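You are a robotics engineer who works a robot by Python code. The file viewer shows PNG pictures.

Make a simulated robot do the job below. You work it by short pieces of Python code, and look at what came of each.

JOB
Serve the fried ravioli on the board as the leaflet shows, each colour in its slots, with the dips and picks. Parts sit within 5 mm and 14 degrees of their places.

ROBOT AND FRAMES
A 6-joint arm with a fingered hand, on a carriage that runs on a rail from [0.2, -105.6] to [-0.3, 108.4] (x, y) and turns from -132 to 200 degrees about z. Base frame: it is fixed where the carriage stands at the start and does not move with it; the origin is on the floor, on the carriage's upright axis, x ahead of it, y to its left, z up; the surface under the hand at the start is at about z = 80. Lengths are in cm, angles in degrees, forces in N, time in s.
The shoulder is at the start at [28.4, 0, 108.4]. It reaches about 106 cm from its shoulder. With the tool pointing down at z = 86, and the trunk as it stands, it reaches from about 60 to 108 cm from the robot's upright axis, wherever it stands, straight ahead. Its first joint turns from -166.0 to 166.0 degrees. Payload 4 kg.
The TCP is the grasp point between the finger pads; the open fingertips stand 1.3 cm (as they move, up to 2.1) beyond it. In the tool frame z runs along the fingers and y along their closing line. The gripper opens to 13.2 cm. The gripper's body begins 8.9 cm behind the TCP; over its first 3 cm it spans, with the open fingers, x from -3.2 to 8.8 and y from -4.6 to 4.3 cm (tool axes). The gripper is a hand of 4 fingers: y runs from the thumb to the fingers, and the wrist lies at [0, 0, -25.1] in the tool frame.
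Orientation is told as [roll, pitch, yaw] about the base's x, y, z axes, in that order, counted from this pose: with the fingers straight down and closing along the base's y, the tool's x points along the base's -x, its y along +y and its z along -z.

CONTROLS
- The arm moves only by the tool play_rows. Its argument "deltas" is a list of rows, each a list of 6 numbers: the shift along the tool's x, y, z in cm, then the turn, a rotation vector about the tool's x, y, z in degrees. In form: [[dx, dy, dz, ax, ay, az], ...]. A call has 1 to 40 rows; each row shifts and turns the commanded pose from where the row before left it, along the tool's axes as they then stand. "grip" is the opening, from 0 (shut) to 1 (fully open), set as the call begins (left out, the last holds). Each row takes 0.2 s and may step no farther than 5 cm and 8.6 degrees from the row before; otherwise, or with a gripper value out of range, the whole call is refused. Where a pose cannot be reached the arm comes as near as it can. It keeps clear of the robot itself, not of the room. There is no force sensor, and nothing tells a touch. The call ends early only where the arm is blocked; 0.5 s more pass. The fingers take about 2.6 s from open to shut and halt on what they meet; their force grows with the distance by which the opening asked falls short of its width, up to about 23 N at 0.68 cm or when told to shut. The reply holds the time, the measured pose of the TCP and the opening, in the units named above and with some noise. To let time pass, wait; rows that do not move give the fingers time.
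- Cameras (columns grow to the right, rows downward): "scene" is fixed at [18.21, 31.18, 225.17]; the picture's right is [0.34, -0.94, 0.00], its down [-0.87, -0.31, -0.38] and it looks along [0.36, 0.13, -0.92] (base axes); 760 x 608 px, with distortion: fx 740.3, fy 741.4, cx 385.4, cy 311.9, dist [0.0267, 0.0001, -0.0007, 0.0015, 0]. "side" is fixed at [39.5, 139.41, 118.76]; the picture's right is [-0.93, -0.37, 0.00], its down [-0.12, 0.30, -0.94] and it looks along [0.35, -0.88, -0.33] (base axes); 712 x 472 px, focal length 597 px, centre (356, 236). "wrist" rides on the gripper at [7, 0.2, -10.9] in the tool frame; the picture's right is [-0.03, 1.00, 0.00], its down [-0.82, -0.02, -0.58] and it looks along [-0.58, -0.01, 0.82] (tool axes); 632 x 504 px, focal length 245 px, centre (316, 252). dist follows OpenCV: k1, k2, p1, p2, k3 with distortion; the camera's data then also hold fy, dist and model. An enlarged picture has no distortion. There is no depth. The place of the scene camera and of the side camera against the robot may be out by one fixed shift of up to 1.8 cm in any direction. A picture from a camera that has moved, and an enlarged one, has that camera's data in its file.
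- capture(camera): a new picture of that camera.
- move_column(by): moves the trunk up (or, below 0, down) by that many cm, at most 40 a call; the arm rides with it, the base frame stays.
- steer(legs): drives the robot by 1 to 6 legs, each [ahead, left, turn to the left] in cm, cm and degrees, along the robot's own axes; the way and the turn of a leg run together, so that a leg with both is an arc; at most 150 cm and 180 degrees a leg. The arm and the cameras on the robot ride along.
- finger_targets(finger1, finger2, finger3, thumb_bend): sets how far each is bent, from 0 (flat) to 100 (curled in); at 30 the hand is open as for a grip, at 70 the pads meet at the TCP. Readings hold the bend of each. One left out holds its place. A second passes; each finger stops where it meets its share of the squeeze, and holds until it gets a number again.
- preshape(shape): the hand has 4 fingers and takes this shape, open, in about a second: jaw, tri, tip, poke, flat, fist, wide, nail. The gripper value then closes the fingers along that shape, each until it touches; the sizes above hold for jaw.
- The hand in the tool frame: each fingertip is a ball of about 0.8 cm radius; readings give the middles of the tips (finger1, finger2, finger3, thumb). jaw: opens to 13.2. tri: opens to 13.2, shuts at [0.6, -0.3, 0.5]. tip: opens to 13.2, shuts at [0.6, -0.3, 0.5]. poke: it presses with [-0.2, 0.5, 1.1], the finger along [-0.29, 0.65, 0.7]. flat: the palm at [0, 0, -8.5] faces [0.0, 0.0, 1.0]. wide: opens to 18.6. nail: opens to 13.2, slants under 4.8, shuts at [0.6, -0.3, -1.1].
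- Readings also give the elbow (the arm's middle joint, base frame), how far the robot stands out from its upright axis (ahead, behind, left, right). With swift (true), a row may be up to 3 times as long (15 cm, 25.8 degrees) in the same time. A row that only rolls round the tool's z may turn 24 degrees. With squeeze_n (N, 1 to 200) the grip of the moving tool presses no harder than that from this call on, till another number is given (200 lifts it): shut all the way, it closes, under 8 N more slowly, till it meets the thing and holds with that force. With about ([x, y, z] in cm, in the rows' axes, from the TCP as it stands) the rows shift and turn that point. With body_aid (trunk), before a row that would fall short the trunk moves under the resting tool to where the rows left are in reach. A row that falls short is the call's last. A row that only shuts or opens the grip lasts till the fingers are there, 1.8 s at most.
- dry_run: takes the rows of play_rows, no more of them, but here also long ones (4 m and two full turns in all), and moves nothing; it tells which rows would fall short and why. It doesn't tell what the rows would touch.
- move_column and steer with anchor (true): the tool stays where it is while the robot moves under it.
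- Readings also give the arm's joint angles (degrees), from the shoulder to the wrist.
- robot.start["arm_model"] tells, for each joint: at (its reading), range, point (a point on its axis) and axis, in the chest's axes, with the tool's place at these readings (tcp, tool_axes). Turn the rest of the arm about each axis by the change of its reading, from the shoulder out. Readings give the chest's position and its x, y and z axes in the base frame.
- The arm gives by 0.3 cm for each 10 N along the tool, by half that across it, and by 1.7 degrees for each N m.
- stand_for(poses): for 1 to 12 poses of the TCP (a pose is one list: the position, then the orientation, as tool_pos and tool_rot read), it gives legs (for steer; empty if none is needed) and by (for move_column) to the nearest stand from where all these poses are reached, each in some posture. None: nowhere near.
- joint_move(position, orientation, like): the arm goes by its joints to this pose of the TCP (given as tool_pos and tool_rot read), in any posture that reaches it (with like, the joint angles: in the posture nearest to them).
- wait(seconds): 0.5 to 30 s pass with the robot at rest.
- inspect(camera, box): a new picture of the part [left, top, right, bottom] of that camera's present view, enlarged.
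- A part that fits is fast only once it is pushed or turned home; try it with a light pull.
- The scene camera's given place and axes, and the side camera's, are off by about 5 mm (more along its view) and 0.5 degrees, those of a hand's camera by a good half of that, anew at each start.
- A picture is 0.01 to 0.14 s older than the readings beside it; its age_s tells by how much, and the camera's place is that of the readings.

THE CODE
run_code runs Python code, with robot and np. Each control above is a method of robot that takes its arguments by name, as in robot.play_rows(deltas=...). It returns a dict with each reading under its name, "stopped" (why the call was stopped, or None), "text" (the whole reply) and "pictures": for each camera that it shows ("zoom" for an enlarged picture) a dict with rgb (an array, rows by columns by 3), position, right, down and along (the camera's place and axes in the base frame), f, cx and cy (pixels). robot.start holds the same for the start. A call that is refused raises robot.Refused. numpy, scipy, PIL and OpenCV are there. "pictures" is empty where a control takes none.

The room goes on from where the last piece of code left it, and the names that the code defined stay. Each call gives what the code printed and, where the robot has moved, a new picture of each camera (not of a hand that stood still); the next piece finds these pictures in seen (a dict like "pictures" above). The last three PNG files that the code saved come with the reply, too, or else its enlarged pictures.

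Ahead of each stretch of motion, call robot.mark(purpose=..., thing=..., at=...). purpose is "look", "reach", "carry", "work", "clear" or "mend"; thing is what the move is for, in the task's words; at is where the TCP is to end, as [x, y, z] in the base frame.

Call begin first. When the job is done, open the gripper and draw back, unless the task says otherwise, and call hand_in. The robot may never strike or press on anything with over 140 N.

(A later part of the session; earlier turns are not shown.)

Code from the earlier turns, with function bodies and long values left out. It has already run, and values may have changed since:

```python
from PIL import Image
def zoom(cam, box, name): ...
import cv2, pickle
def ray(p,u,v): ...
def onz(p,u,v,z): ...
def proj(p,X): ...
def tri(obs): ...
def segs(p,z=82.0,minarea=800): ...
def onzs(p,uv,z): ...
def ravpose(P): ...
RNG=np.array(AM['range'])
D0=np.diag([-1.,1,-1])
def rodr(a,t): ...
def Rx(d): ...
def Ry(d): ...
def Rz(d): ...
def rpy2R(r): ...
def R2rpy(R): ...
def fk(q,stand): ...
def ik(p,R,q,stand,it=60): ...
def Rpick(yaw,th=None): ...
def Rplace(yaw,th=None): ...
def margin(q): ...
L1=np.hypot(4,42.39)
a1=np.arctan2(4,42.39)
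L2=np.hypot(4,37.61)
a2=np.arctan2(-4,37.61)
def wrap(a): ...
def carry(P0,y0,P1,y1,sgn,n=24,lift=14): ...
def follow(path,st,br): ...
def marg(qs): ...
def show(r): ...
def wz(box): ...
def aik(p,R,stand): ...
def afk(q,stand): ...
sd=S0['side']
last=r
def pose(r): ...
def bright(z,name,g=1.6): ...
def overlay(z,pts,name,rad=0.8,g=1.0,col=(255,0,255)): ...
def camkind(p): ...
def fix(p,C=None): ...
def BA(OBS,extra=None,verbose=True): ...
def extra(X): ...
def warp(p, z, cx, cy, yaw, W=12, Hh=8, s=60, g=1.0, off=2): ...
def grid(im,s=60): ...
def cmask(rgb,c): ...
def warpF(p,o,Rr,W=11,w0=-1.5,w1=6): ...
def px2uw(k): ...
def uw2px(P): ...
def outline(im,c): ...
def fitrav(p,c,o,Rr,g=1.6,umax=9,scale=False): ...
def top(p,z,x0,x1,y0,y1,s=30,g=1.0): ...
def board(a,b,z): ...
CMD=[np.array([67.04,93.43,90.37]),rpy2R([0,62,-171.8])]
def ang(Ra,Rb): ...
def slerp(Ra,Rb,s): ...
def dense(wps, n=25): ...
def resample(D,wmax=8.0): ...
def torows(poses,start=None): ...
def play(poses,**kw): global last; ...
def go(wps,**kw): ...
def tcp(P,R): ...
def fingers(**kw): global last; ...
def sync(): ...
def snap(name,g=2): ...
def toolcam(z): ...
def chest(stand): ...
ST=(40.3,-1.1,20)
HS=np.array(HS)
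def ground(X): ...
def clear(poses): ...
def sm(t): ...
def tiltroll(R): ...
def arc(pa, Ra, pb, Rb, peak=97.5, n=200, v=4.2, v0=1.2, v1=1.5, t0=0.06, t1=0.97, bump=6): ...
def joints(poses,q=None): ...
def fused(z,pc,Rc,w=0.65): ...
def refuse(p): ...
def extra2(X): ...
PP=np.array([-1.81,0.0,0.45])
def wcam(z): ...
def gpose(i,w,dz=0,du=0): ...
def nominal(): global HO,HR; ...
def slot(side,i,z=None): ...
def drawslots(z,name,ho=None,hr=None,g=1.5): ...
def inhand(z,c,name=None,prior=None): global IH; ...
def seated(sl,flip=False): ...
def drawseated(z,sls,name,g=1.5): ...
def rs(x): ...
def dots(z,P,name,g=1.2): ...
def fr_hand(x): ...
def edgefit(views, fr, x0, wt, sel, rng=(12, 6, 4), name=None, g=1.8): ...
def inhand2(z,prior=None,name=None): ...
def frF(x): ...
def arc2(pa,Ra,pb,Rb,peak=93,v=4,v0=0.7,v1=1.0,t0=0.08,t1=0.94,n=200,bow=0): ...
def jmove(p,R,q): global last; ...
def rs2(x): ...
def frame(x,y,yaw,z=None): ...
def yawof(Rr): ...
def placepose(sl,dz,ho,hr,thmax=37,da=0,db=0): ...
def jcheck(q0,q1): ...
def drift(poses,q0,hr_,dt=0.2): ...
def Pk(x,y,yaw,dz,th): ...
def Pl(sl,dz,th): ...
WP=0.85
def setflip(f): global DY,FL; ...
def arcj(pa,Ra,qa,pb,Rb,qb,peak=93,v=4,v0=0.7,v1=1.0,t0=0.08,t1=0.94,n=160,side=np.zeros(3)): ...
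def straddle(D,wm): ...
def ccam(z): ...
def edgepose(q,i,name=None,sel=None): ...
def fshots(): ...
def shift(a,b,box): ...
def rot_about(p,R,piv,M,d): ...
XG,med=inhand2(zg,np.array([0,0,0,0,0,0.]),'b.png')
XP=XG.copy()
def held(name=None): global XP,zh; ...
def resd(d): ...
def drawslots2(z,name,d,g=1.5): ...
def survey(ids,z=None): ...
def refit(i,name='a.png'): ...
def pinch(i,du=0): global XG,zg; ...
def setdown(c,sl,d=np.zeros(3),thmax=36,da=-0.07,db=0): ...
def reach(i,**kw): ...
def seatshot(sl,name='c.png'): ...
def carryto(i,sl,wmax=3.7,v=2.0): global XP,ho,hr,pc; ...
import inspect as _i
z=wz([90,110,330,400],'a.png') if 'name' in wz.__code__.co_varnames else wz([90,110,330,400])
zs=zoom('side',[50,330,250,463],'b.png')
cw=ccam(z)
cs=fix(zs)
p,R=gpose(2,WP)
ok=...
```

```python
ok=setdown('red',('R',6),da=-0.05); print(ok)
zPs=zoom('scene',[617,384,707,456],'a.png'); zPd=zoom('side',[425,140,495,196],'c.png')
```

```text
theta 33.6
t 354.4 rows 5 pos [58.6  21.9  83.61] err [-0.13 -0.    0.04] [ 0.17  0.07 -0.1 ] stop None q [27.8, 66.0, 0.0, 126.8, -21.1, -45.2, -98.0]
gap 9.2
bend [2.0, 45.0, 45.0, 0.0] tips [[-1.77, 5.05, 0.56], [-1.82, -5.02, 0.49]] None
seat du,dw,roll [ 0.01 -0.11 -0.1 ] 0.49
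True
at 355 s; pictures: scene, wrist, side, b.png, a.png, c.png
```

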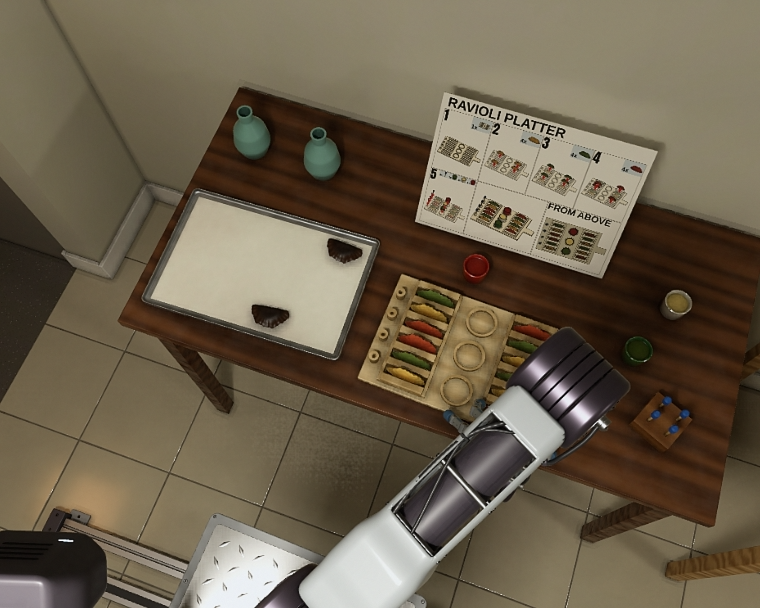

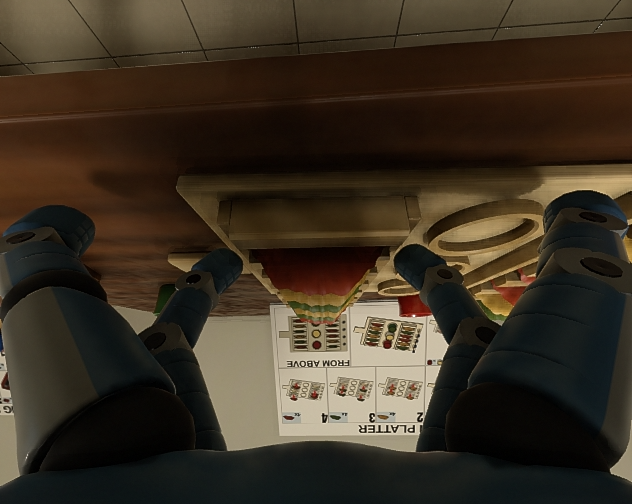

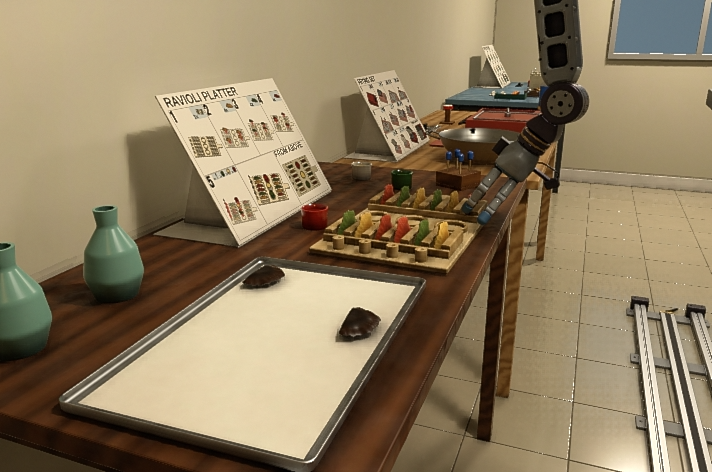

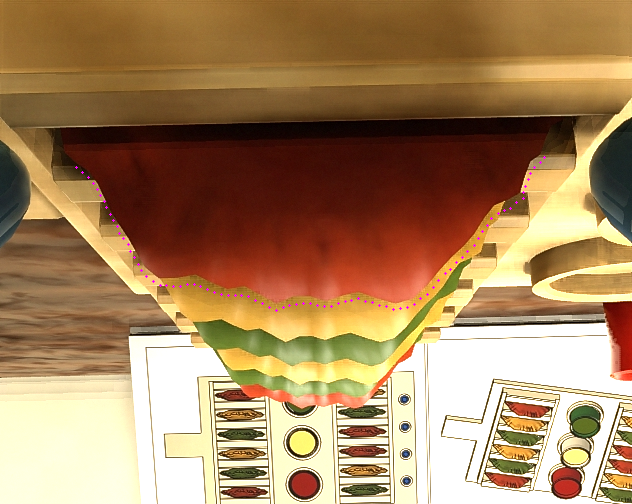

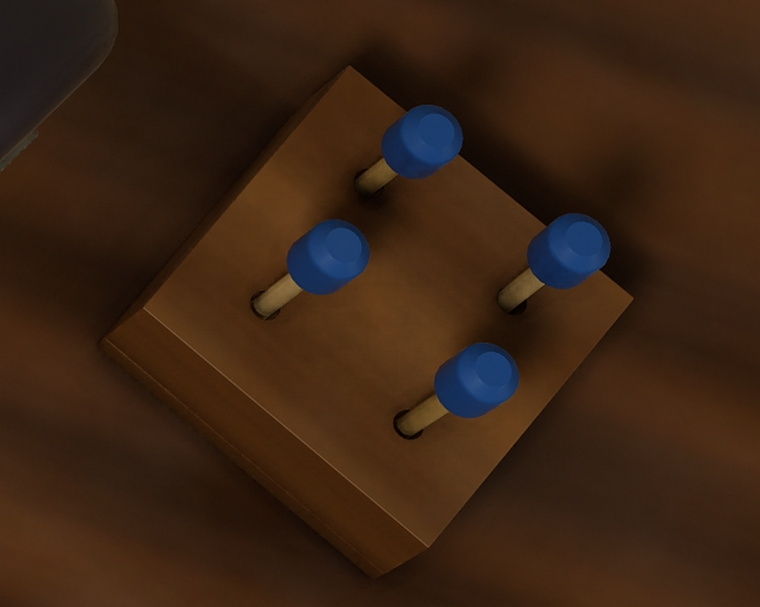

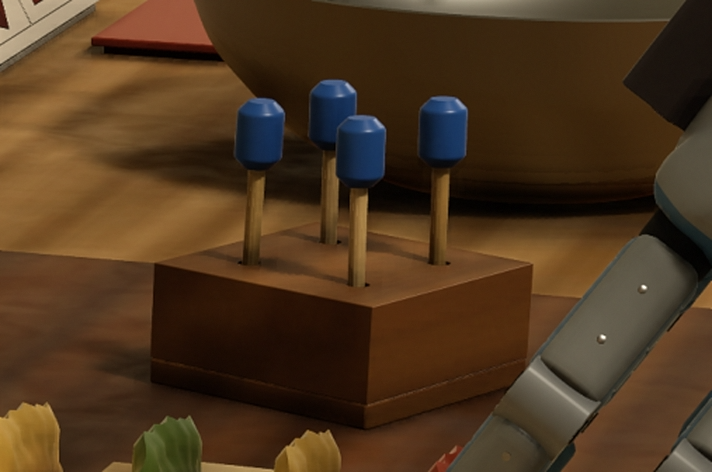

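```python
a_,b_=fix(zPs),fix(zPd)
S={'At':((436,130),(260,99)),'Bt':((583,238),(333,81)),'Ct':((342,244),(361,117)),'Dt':((491,368),(443,98)),
'Ah':((370,183),(252,264)),'Bh':((512,299),(331,243)),'Ch':((265,304),(358,286)),'Dh':((408,424),(438,264)),
'cA':((349,66),(155,263)),'cC':((145,308),(372,306)),'cD':((428,546),(532,264)),'cCb':((101,343),(367,429))}
PK={}
for k,(u,v) in S.items():
    try: r=tri([(a_,*u),(b_,*v)])
    except Exception as e: r=tri(a_,u,b_,v)
    print(k,r); PK[k]=r
zC1=zoom('scene',[615,280,715,370],'a.png'); zC2=zoom('side',[340,150,424,206],'b.png'); zC3=zoom('scene',[430,245,530,325],'c.png')
```

```text
At (array([71.84, -5.79, 88.81]), [0.03, 0.03])
Bt (array([70.46, -9.36, 88.8 ]), [0.01, 0.01])
Ct (array([68.55, -4.34, 88.78]), [0.01, 0.01])
Dt (array([66.88, -8.01, 88.78]), [0.02, 0.02])
Ah (array([71.96, -5.97, 83.83]), [0.05, 0.05])
Bh (array([70.35, -9.59, 83.83]), [0.04, 0.04])
Ch (array([68.38, -4.27, 83.82]), [0.02, 0.02])
Dh (array([66.73, -7.92, 83.82]), [0.0, 0.0])
cA (array([74.61, -4.94, 83.85]), [0.0, 0.0])
cC (array([67.39, -1.69, 83.87]), [0.02, 0.02])
cD (array([64.11, -8.89, 83.82]), [0.0, 0.0])
cCb (array([67.41, -1.75, 80.23]), [0.06, 0.06])
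at 355 s; pictures: a.png, b.png, c.png
```

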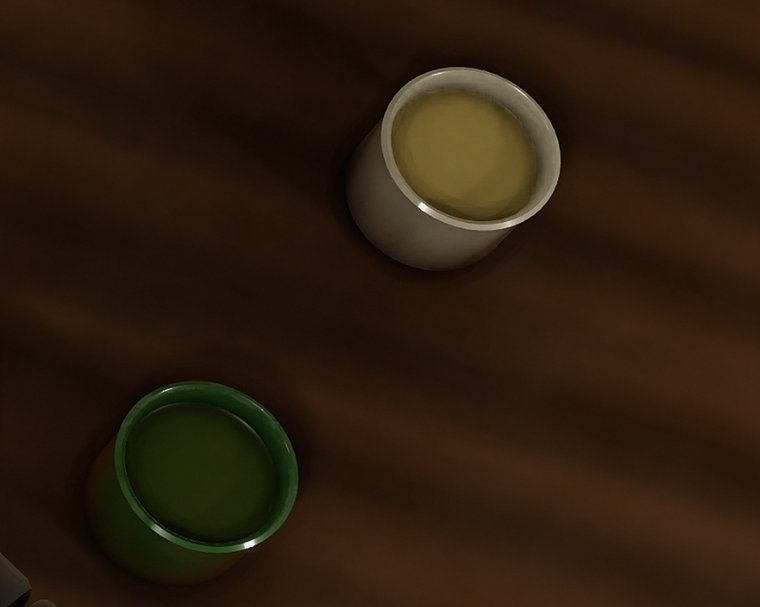

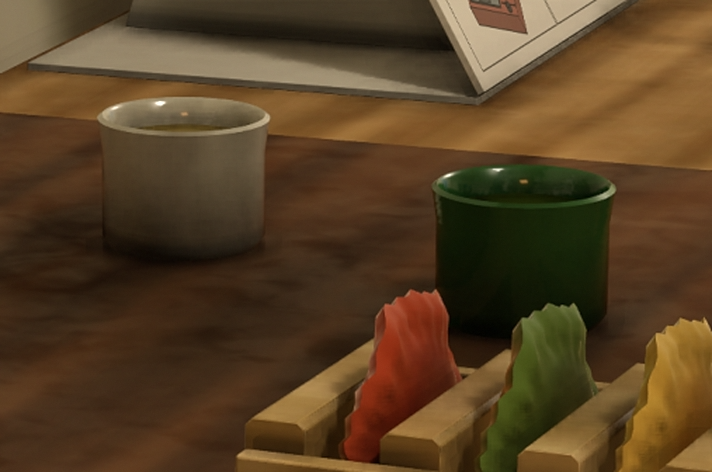

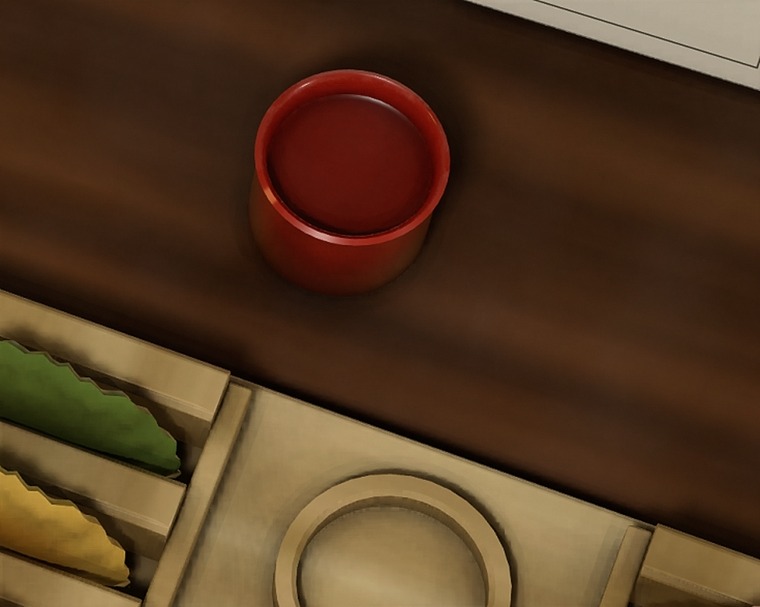

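```python
zC4=zoom('side',[285,195,345,235],'a.png')
c1,c2,c3,c4=fix(zC1),fix(zC2),fix(zC3),fix(zC4)
print('white',tri([(c1,471,149),(c2,184,117)]),'green',tri([(c1,206,467),(c2,524,187)]))
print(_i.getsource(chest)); print(L1,L2,a1,a2,RNG); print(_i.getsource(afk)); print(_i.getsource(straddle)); print(last['text'])
zL=zoom('scene',[420,160,490,216],'b.png')
```

```text
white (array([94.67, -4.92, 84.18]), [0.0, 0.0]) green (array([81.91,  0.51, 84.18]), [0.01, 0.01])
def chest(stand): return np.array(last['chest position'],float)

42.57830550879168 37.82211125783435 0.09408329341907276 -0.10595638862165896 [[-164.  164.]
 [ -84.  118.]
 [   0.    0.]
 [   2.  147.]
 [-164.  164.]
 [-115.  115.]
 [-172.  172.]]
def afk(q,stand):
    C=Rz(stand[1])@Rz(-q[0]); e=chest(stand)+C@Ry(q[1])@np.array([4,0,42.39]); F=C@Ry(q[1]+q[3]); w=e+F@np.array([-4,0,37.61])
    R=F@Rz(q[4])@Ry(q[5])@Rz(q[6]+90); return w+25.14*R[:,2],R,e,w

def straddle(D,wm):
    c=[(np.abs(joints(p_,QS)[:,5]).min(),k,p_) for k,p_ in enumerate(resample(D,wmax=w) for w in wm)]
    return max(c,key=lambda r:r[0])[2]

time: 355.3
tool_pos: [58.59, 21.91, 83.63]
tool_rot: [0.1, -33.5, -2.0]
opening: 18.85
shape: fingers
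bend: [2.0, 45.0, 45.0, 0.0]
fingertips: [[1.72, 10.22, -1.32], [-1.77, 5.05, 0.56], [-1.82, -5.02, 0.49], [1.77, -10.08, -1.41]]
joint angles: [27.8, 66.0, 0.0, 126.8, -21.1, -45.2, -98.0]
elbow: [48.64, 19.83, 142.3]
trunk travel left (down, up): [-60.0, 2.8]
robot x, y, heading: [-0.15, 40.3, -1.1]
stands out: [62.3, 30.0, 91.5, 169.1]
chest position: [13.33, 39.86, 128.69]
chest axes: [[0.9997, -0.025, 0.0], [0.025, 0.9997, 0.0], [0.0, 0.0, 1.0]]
at 355 s; pictures: a.png, b.png
```

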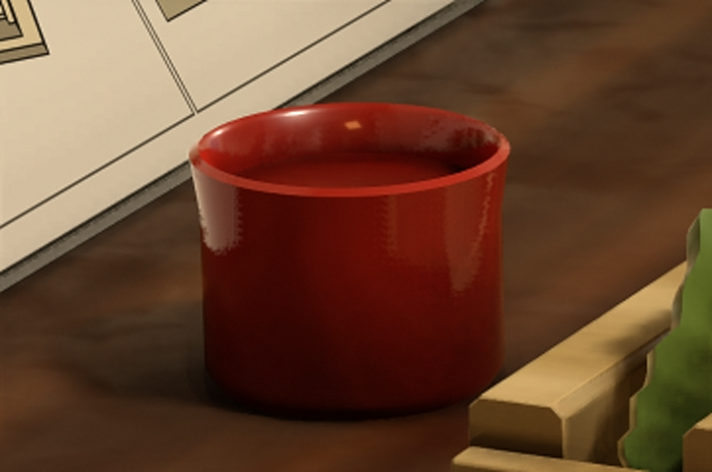

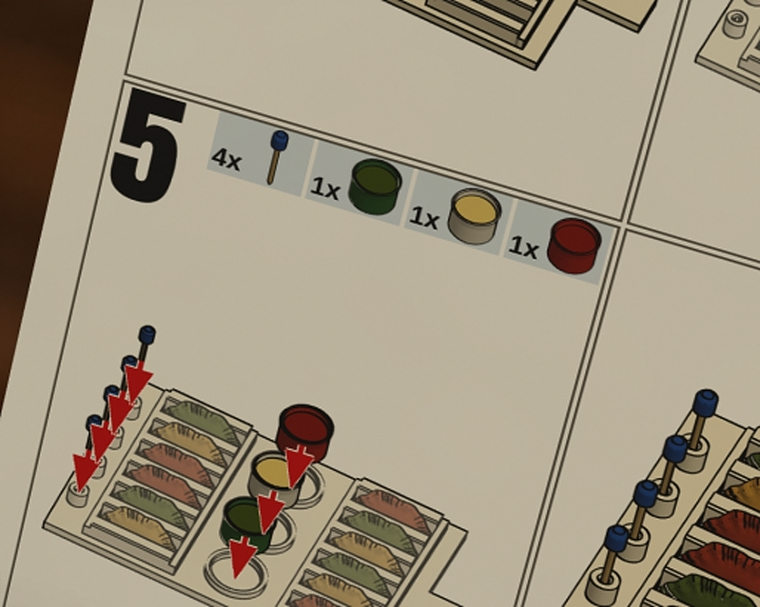

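```python
print('red',tri([(c3,352,157),(c4,350,149)]))
def width(c,u1,u2,v,X):
    d=(X-c['position'])@c['along']; return (u2-u1)*d/c['f']
Xr=tri([(c3,352,157),(c4,350,149)])[0]
print('rim',width(c4,190,511,150,Xr),'body',width(c4,203,502,300,Xr-[0,0,2.4]),'head',width(b_,336,386,150,PK['Ct'][0]),'stick',width(b_,351,368,230,PK['Ch'][0]+[0,0,1.5]))
for v in (117,126,178,189): 
    o,d=ray(b_,361,v); t=((PK['Ct'][0]-o)[:2]@d[:2])/(d[:2]@d[:2]); print(v,(o+d*t).round(2))
Rv=lambda yaw:Rz(yaw)@D0
targ={'D':((66.8,-8,88),20),'A':((71.9,-5.9,88),20),'B':((70.4,-9.5,96),20),'h1':((63.2,50,88.5),20),'h4':((78.2,49.6,95),20),'mid':((70,18,97),20),'g':((81.9,.5,83.5),0),'w':((94.7,-4.9,83.5),0),'wu':((94.7,-4.9,92),0),'r':((89,41,83.5),0),'rn':((62.1,32.3,84.5),0),'rf':((77.7,31.8,84.5),0)}
r=robot.stand_for(poses=[list(p)+[0,0,y] for p,y in targ.values()]); print(r['text'])
_ch=chest
for cx,cy,cz in [(13.3,15,128.7),(21,15,118.7),(28.3,15,108.7),(21,20,118.7)]:
    chest=lambda s:np.array([cx,cy,cz]); print(cx,cy,cz)
    for k,(p,y) in targ.items():
        q=aik(np.array(p,float),Rv(y),ST); print('  ',k,q[0].round() if q else None)
chest=_ch
```

```text
red (array([88.89, 36.45, 84.22]), [0.01, 0.01])
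rim 5.399848291174002 body 5.063199583323954 head 1.449101406684742 stick 0.4961186342762364
117 [68.56 -4.34 88.79]
126 [68.55 -4.35 88.52]
178 [68.46 -4.36 87.  ]
189 [68.45 -4.37 86.67]
legs: [[0.61, -23.51, 0.0]]
by: -30.0
13.3 15 128.7
   D [  22.   61.    0.   95.    0.   24. -133.]
   A [  19.   64.    0.   86.    0.   30. -130.]
   B [  22.   55.    0.   89.    0.   35. -133.]
   h1 [-36.  62.   0.  89.   0.  29. -75.]
   h4 [-29.  70.   0.  57.   0.  53. -82.]
   mid [  -4.   50.    0.  101.    0.   29. -107.]
   g [  11.   77.    0.   61.    0.   41. -102.]
   w None
   wu None
   r None
   rn [-21.  62.   0. 105.   0.  13. -70.]
   rf [-16.  72.   0.  73.   0.  35. -75.]
21 15 118.7
   D [  26.   45.    0.  112.    0.   23. -137.]
   A [  21.   47.    0.  105.    0.   28. -132.]
   B [  25.   39.    0.  105.    0.   36. -136.]
   h1 [-41.  47.   0. 105.   0.  28. -70.]
   h4 [-32.  52.   0.  79.   0.  49. -79.]
   mid [  -5.   33.    0.  116.    0.   31. -106.]
   g [  12.   58.    0.   88.    0.   34. -103.]
   w [  14.   76.    0.   45.    0.   59. -105.]
   wu [  14.   69.    0.   48.    0.   63. -105.]
   r [-22.  70.   0.  59.   0.  51. -69.]
   rn [-24.  45.   0. 123.   0.  12. -67.]
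   rf [-18.  54.   0.  95.   0.  30. -73.]
28.3 15 108.7
   D [  30.   28.    0.  124.    0.   29. -141.]
   A [  25.   31.    0.  117.    0.   32. -136.]
   B [  29.   23.    0.  114.    0.   43. -140.]
   h1 [-46.  31.   0. 115.   0.  33. -65.]
   h4 [-36.  37.   0.  91.   0.  52. -75.]
   mid [  -5.   15.    0.  126.    0.   39. -106.]
   g [  14.   42.    0.  104.    0.   34. -105.]
   w [  16.   56.    0.   72.    0.   51. -107.]
   wu [  16.   50.    0.   71.    0.   59. -107.]
   r [-24.  52.   0.  81.   0.  47. -67.]
   rn [-28.  28.   0. 135.   0.  17. -63.]
   rf [-20.  38.   0. 111.   0.  31. -71.]
21 20 118.7
   D [  30.   46.    0.  107.    0.   26. -141.]
   A [  26.   49.    0.  101.    0.   30. -137.]
   B [  30.   41.    0.  100.    0.   39. -141.]
   h1 [-37.  44.   0. 111.   0.  25. -75.]
   h4 [-28.  49.   0.  85.   0.  46. -83.]
   mid [   1.   33.    0.  116.    0.   31. -112.]
   g [  17.   60.    0.   84.    0.   36. -108.]
   w [  18.   80.    0.   37.    0.   63. -109.]
   wu [  18.   72.    0.   41.    0.   67. -109.]
   r [-18.  68.   0.  65.   0.  48. -73.]
   rn [-18.  45.   0. 126.   0.  10. -73.]
   rf [-13.  53.   0.  98.   0.  29. -78.]
at 355 s; pictures: scene, wrist, side
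```

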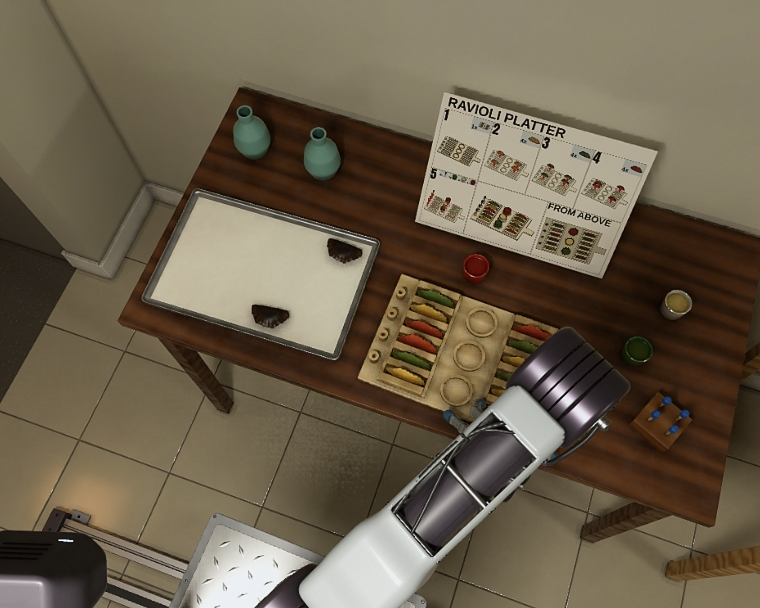

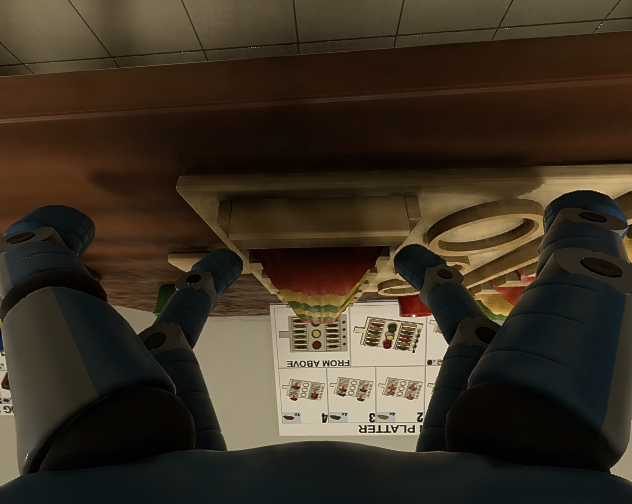

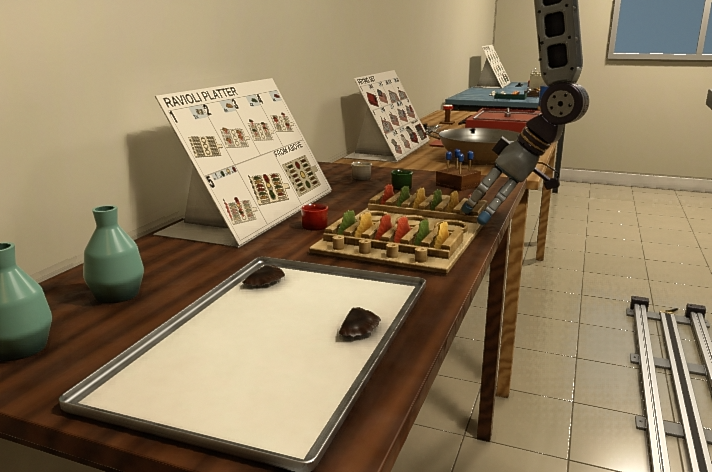

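```python
PICK={'A':np.array([71.84,-5.79,88.8]),'B':np.array([70.46,-9.36,88.8]),'C':np.array([68.55,-4.34,88.8]),'D':np.array([66.88,-8.01,88.8])}
HOLE={k:PK[k+'h'][0] for k in 'ABCD'}
RP=Rz(20)@D0
P1=np.array([66.86,-8.0+25.3,104.5]); pb=tcp(P1,RP); qb=aik(pb,RP,ST)[0]
qa=min(aik(CMD[0],CMD[1],ST),key=lambda q:np.abs(q-np.array(last['joint angles'])).sum()); QS=qa.copy(); print(qa,qb)
D=arcj(CMD[0],CMD[1],qa,pb,RP,qb,peak=98.2,v=3,v0=1.0,v1=1.5,t0=0.09,t1=1.0)
ps=straddle(D,np.linspace(4.5,6.5,21)); Q=joints(ps,QS); print(len(ps)); print(Q.round()); print(clear(ps).round(1))
print(np.array([p+R@PP for p,R in ps]).round(1)[:6])
print(robot.dry_run(deltas=torows(ps))['text'])
```

```text
[ 27.98  66.27   0.   126.43 -20.94 -45.19 -98.17] [  23.     41.44    0.    101.78    0.     36.78 -134.1 ]
13
[[  28.   64.    0.  128.  -21.  -45.  -98.]
 [  28.   61.    0.  130.  -21.  -43.  -98.]
 [  27.   56.    0.  132.  -21.  -40.  -99.]
 [  26.   51.    0.  132.  -19.  -33. -101.]
 [  25.   48.    0.  131.  -18.  -26. -104.]
 [  24.   45.    0.  129.  -16.  -19. -107.]
 [  23.   43.    0.  127.  -14.  -11. -111.]
 [  22.   42.    0.  123.  -11.   -3. -114.]
 [  22.   41.    0.  119.   -9.    6. -119.]
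 [  22.   41.    0.  115.   -6.   14. -123.]
 [  22.   42.    0.  110.   -4.   23. -128.]
 [  23.   42.    0.  104.   -1.   32. -132.]
 [  23.   41.    0.  102.    0.   37. -134.]]
[-1.9  0.4  3.   5.2  6.8  8.1  9.4 10.6 11.6 12.7 14.  15.6 17.5]
[[60.5 21.8 85.6]
 [60.5 21.8 87.9]
 [60.6 21.8 90.7]
 [61.  21.5 93.2]
 [61.5 21.1 94.9]
 [62.1 20.7 96.3]]
every row is in reach
fingertips at the last pose, as now bent (base frame): [[59.9, 25.6, 106.4], [65.1, 22.0, 104.6], [68.6, 12.6, 104.6], [66.9, 6.6, 106.5]]
at 355 s; pictures: scene, wrist, side
```

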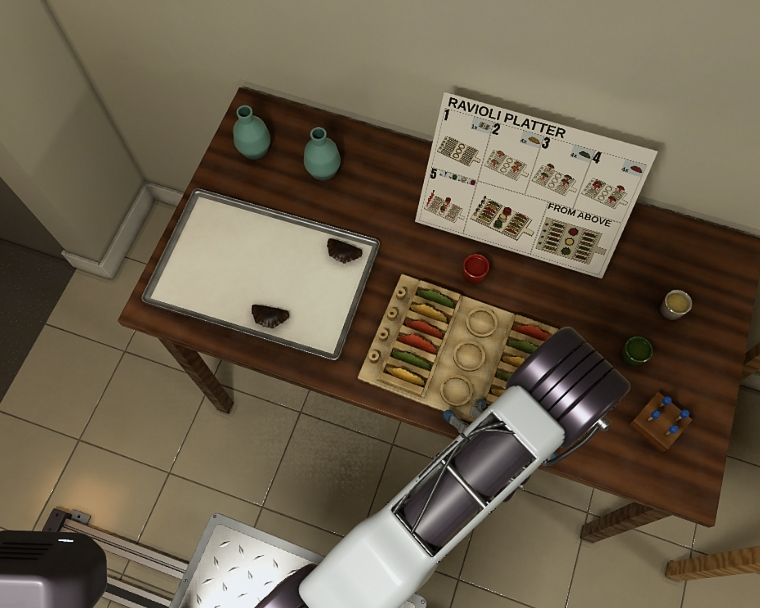

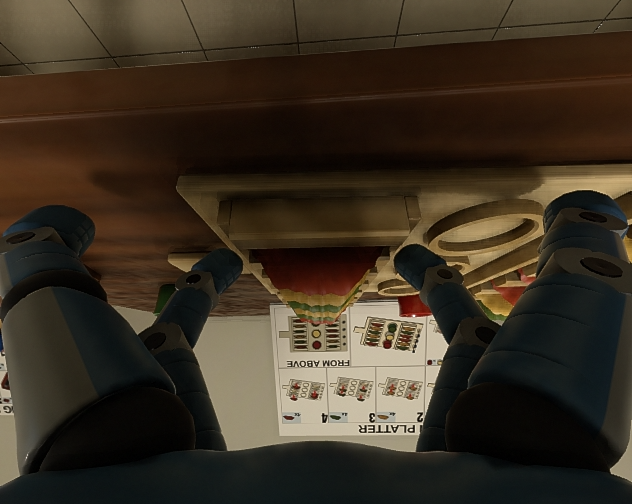

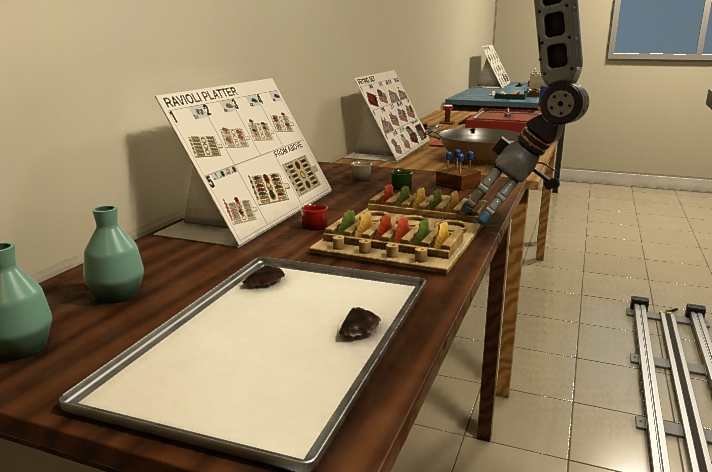

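```python
robot.mark(purpose="reach",thing="pick",at=tcp(np.array([66.86,-8.0,87.65]),RP).tolist())
play(ps)
assert last['joint angles'][5]>25 and abs(last['joint angles'][4])<10
fingers(finger2=61.5,finger3=61.5)
r=robot.steer(legs=[[0.55,-25.3,0]]); last=r; print(r['text'])
```

```text
t 358.3 rows 13 pos [ 65.18  16.79 105.05] err [0.02 0.11 0.1 ] [0.06 0.13 0.3 ] stop None q [22.6, 41.1, 0.0, 102.1, 0.1, 36.9, -134.4]
bend [2.0, 54.0, 54.0, 0.0] tips [[-1.83, 3.37, 0.49], [-1.78, -3.35, 0.65]] None
time: 361.6
tool_pos: [65.14, -8.68, 105.07]
tool_rot: [0.0, -0.1, 20.2]
opening: 18.85
shape: fingers
bend: [2.0, 61.0, 61.0, 0.0]
fingertips: [[1.72, 10.22, -1.32], [-1.78, 2.31, 0.6], [-1.85, -2.33, 0.53], [1.77, -10.08, -1.41]]
joint angles: [22.6, 41.1, 0.0, 102.1, 0.1, 36.7, -134.3]
elbow: [41.55, 1.93, 157.7]
trunk travel left (down, up): [-60.1, 2.8]
robot x, y, heading: [-0.41, 15.3, -1.6]
stands out: [71.9, 30.0, 116.8, 143.8]
chest position: [13.44, 14.55, 128.59]
chest axes: [[0.9996, -0.0269, 0.0], [0.0269, 0.9996, 0.0001], [0.0, -0.0001, 1.0]]
at 362 s; pictures: scene, wrist, side
```

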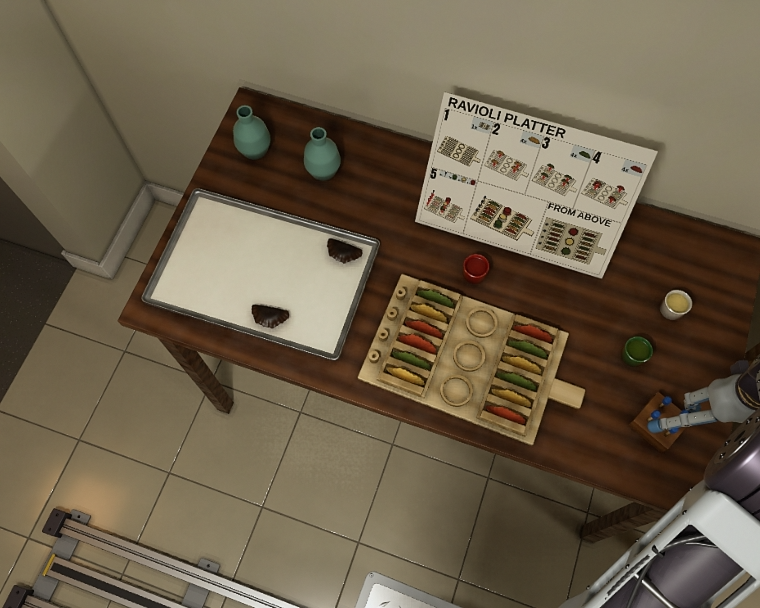

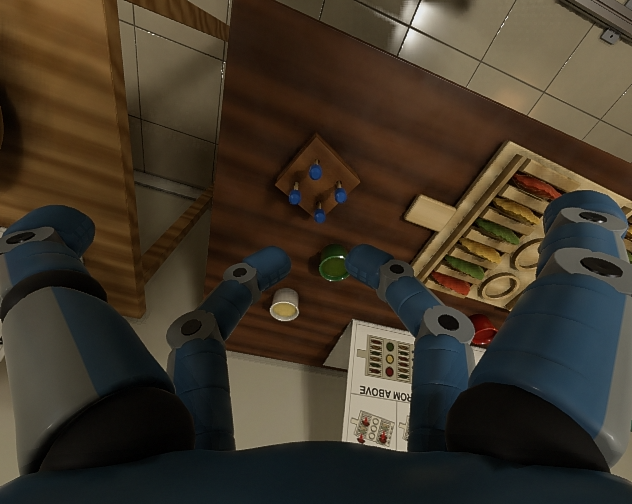

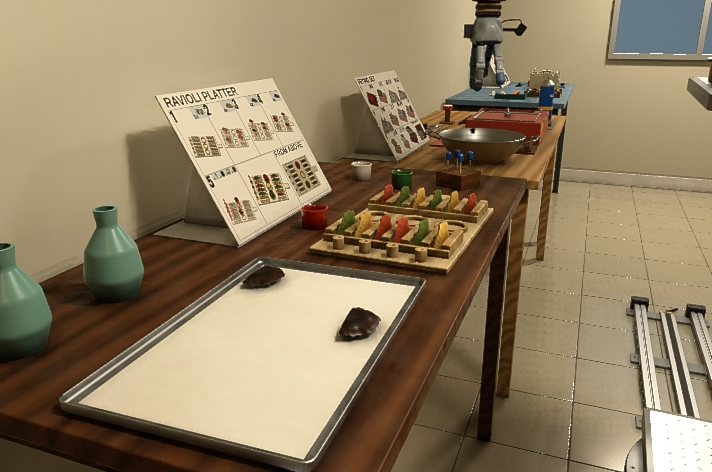

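```python
r=robot.move_column(by=-12); last=r; print(r['text'])
RD=[]
for k in range(8):
    c=robot.capture(camera='wrist'); 
    if 'tool_pos' in c: RD.append(list(c['tool_pos'])+list(c['tool_rot'])+list(c['chest position'])+list(c['robot x, y, heading']))
print(np.array(RD))
```

```text
time: 363.7
tool_pos: [65.05, -8.67, 93.18]
tool_rot: [0.0, -0.1, 20.1]
opening: 18.85
shape: fingers
bend: [2.0, 61.0, 61.0, 0.0]
fingertips: [[1.72, 10.22, -1.32], [-1.78, 2.31, 0.6], [-1.85, -2.33, 0.53], [1.77, -10.08, -1.41]]
joint angles: [27.7, 32.7, 0.0, 120.5, 0.1, 26.7, -139.5]
elbow: [46.97, 1.41, 149.95]
trunk travel left (down, up): [-48.1, 14.8]
robot x, y, heading: [-0.18, 14.79, -1.4]
stands out: [71.9, 30.0, 116.9, 143.8]
chest position: [24.16, 14.18, 116.55]
chest axes: [[0.9996, -0.0269, -0.0001], [0.0269, 0.9996, 0.0], [0.0001, 0.0, 1.0]]
[]
at 364 s; pictures: scene, wrist, side
```

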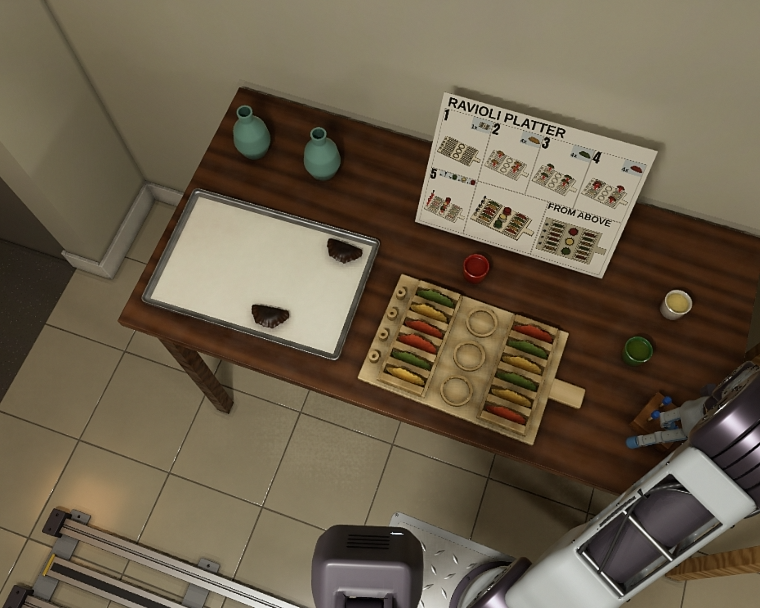

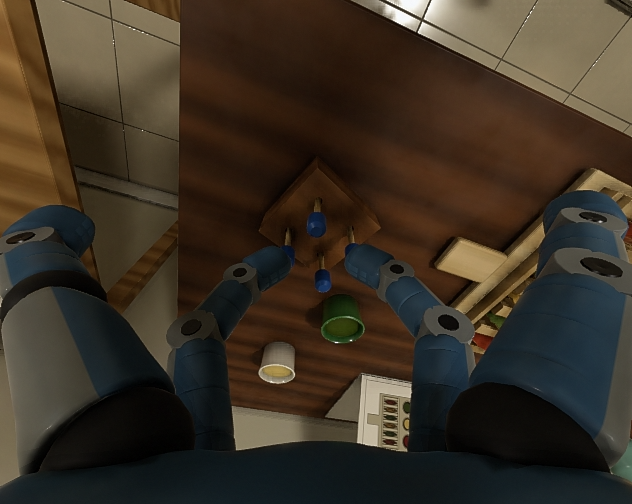

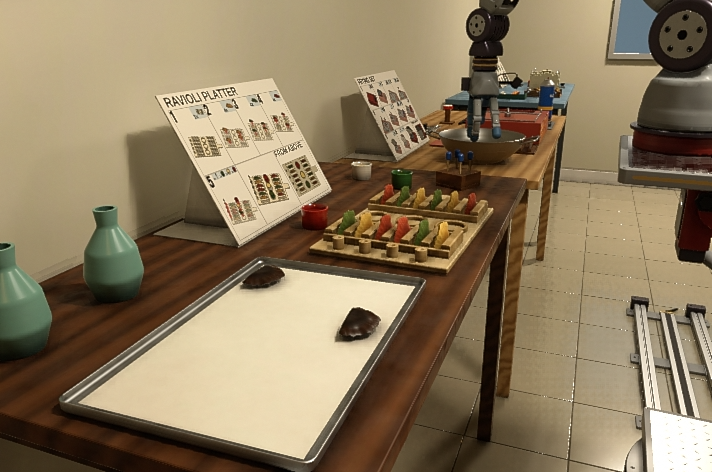

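```python
ST=(14.8,-1.55,8)
CMD[0]=np.array([65.12,-8.68,93.05]); CMD[1]=Rz(20.05)@D0
print([robot.capture(camera='wrist')['pictures']['wrist']['position'] for k in range(4)])
zw=wz([250,150,390,310])
PROF=np.array([(0.0,0.40),(0.28,0.70),(1.8,0.70),(2.1,0.42)])
def pickpts(T,ax,L=7.9,n=28,stick=True):
    ax=ax/np.linalg.norm(ax); e1=np.cross(ax,[1,0,0]); e1/=np.linalg.norm(e1); e2=np.cross(ax,e1); a=np.linspace(0,2*np.pi,n,endpoint=False)
    C=np.outer(np.cos(a),e1)+np.outer(np.sin(a),e2)
    pr=list(PROF)+([(4.97,0.24)] if stick else [])
    return np.vstack([T+ax*s+C*r for s,r in pr])
def drawpts(z,cam,X,name,g=2.0):
    im=np.clip(z['rgb'].astype(float)*g,0,255).astype(np.uint8)
    for uv in proj(cam,X): cv2.circle(im,tuple(uv.round().astype(int).tolist()),1,(255,0,255),-1)
    Image.fromarray(im).save(name)
drawpts(zw,ccam(zw),np.vstack([pickpts(PICK[k],HOLE[k]-PICK[k]) for k in 'ABCD']),'a.png')
zs=zoom('side',[425,110,515,190],'b.png')
t=np.array(last['fingertips']); X=CMD[0]+t@CMD[1].T
drawpts(zs,fix(zs),np.vstack([X+0.9*d for d in [np.array([np.cos(a)*.93,np.cos(a)*.37,np.sin(a)]) for a in np.linspace(0,6.28,30)]]),'b.png',1.3)
```

```text
[array([ 58.48, -10.97, 103.78]), array([ 58.48, -10.97, 103.78]), array([ 58.48, -10.97, 103.78]), array([ 58.48, -10.97, 103.78])]
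at 364 s; pictures: a.png, b.png
```

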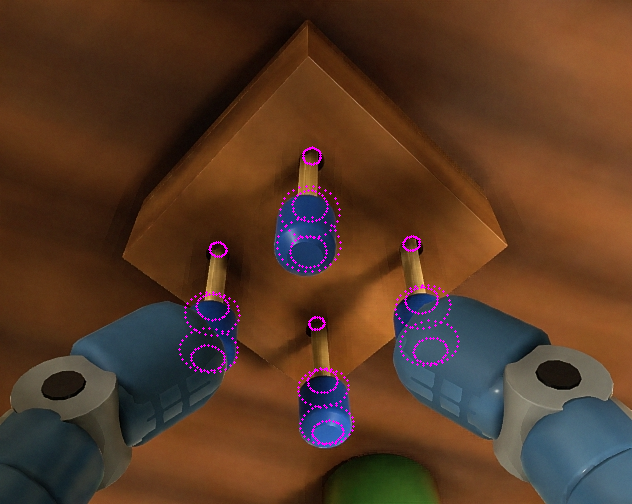

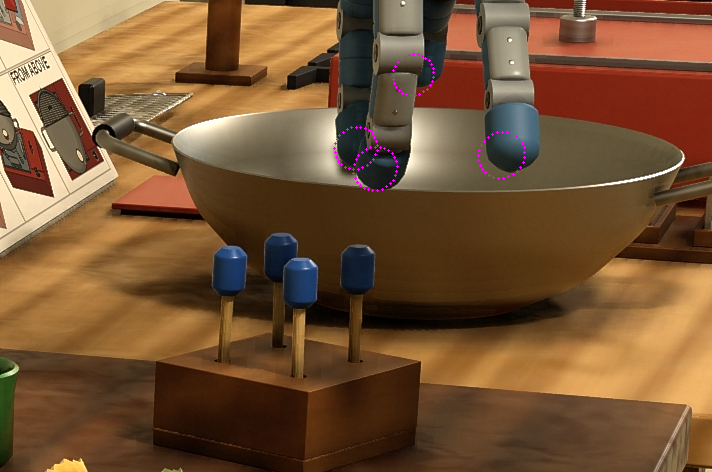

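```python
PP2=np.array([-1.81,0,0.53]); EX=np.array([np.cos(np.radians(20)),np.sin(np.radians(20)),0]); EY=np.cross([0,0,1.],EX)
ZG=87.65
def headat(k,z=ZG): return PICK[k]+(HOLE[k]-PICK[k])*(88.8-z)/4.97
def tcp2(P,R=RP): return P-R@PP2
OFFP=0.05*EX
def fingerrings(cam):
    t=np.array(last['fingertips'])[1:3].copy(); t[:,0]=-1.81; t[:,2]=0.53; X=CMD[0]+t@CMD[1].T; out=[]
    for x in X:
        v=x-cam['position']; v/=np.linalg.norm(v); e1=np.cross(v,cam['down']); e1/=np.linalg.norm(e1); e2=np.cross(v,e1)
        out+= [x+0.85*(np.cos(a)*e1+np.sin(a)*e2) for a in np.linspace(0,6.28,30)]
    return np.array(out)
def sideshot(X,name,w=30):
    u,v_=proj(fix(sd),X)[0]; return zoom('side',[int(u-w),int(v_-w*0.663),int(u+w),int(v_+w*0.663)],name)
def graspshots(k):
    global zw,zs
    zw=wz([245,190,385,302]); drawpts(zw,ccam(zw),np.vstack([pickpts(PICK[k],HOLE[k]-PICK[k]),fingerrings(ccam(zw))]),'a.png',2.5)
    zs=sideshot(headat(k,87),'b.png'); drawpts(zs,fix(zs),np.vstack([pickpts(PICK[k],HOLE[k]-PICK[k],n=12),fingerrings(fix(zs))]),'b.png',1.6)
P=headat('D')+OFFP
go([(tcp2(P+[0,0,2.2]),RP,1.2),(tcp2(P),RP,0.7)])
graspshots('D')
```

```text
t 365.2 rows 6 pos [65.24 -8.49 88.26] err [0.05 0.1  0.08] [ 0.03 -0.09  0.1 ] stop None q [27.5, 38.8, 0.0, 120.2, 0.1, 20.9, -139.2]
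at 365 s; pictures: scene, wrist, side, a.png, b.png
```

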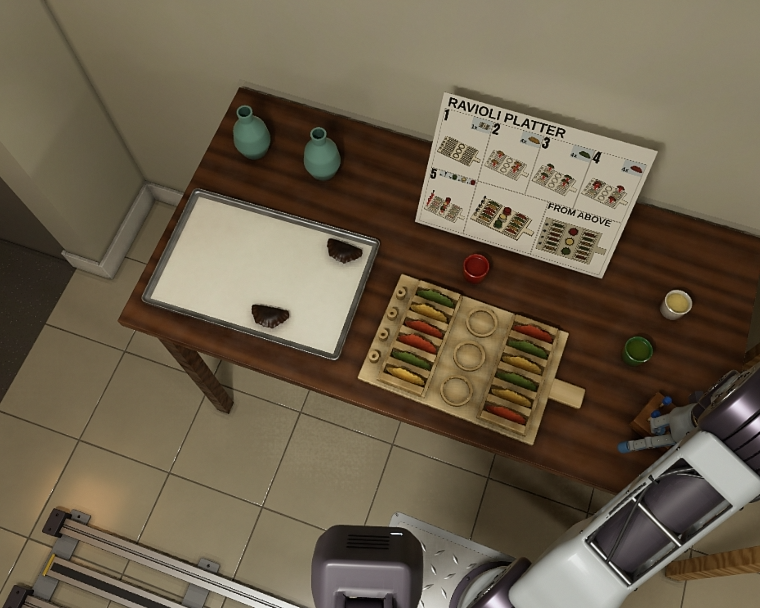

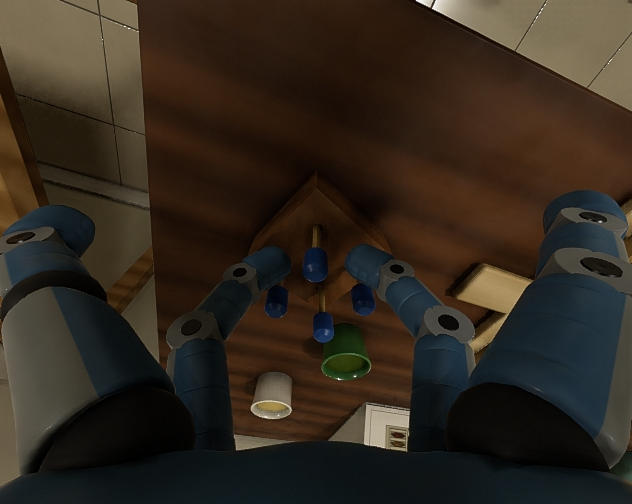

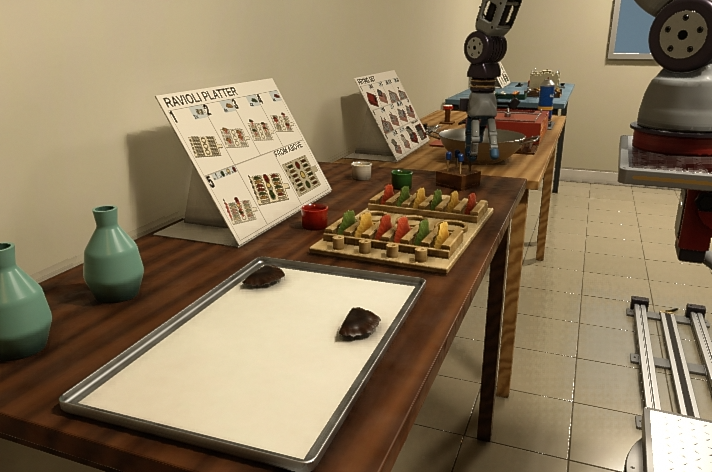

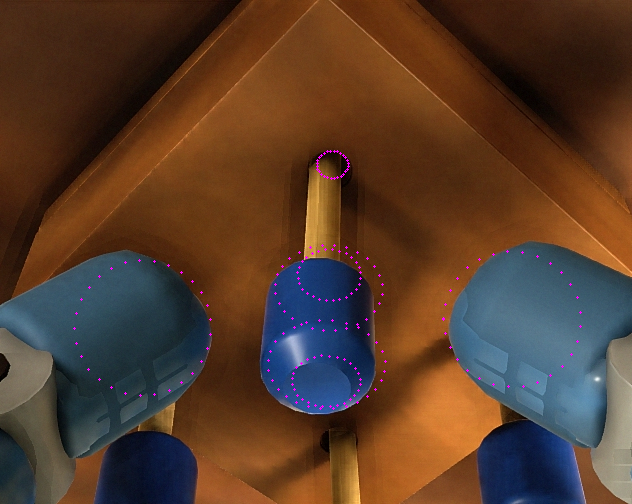

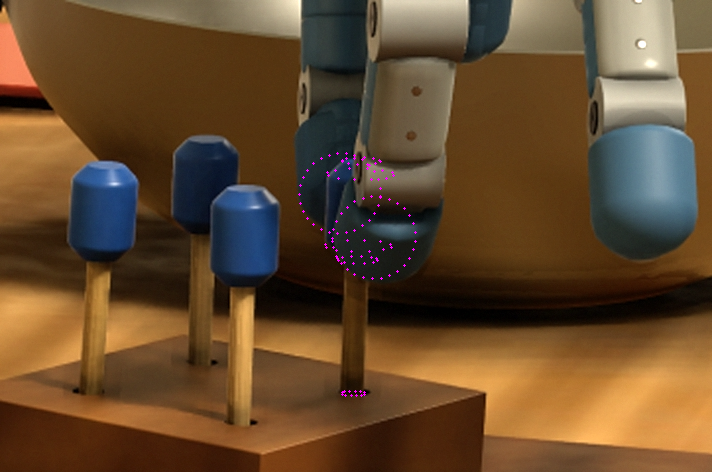

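```python
fingers(finger2=70,finger3=70)
graspshots('D')
```

```text
bend [2.0, 66.0, 66.0, 0.0] tips [[-1.79, 1.5, 0.68], [-1.81, -1.52, 0.61]] None
at 367 s; pictures: scene, wrist, side, a.png, b.png
```

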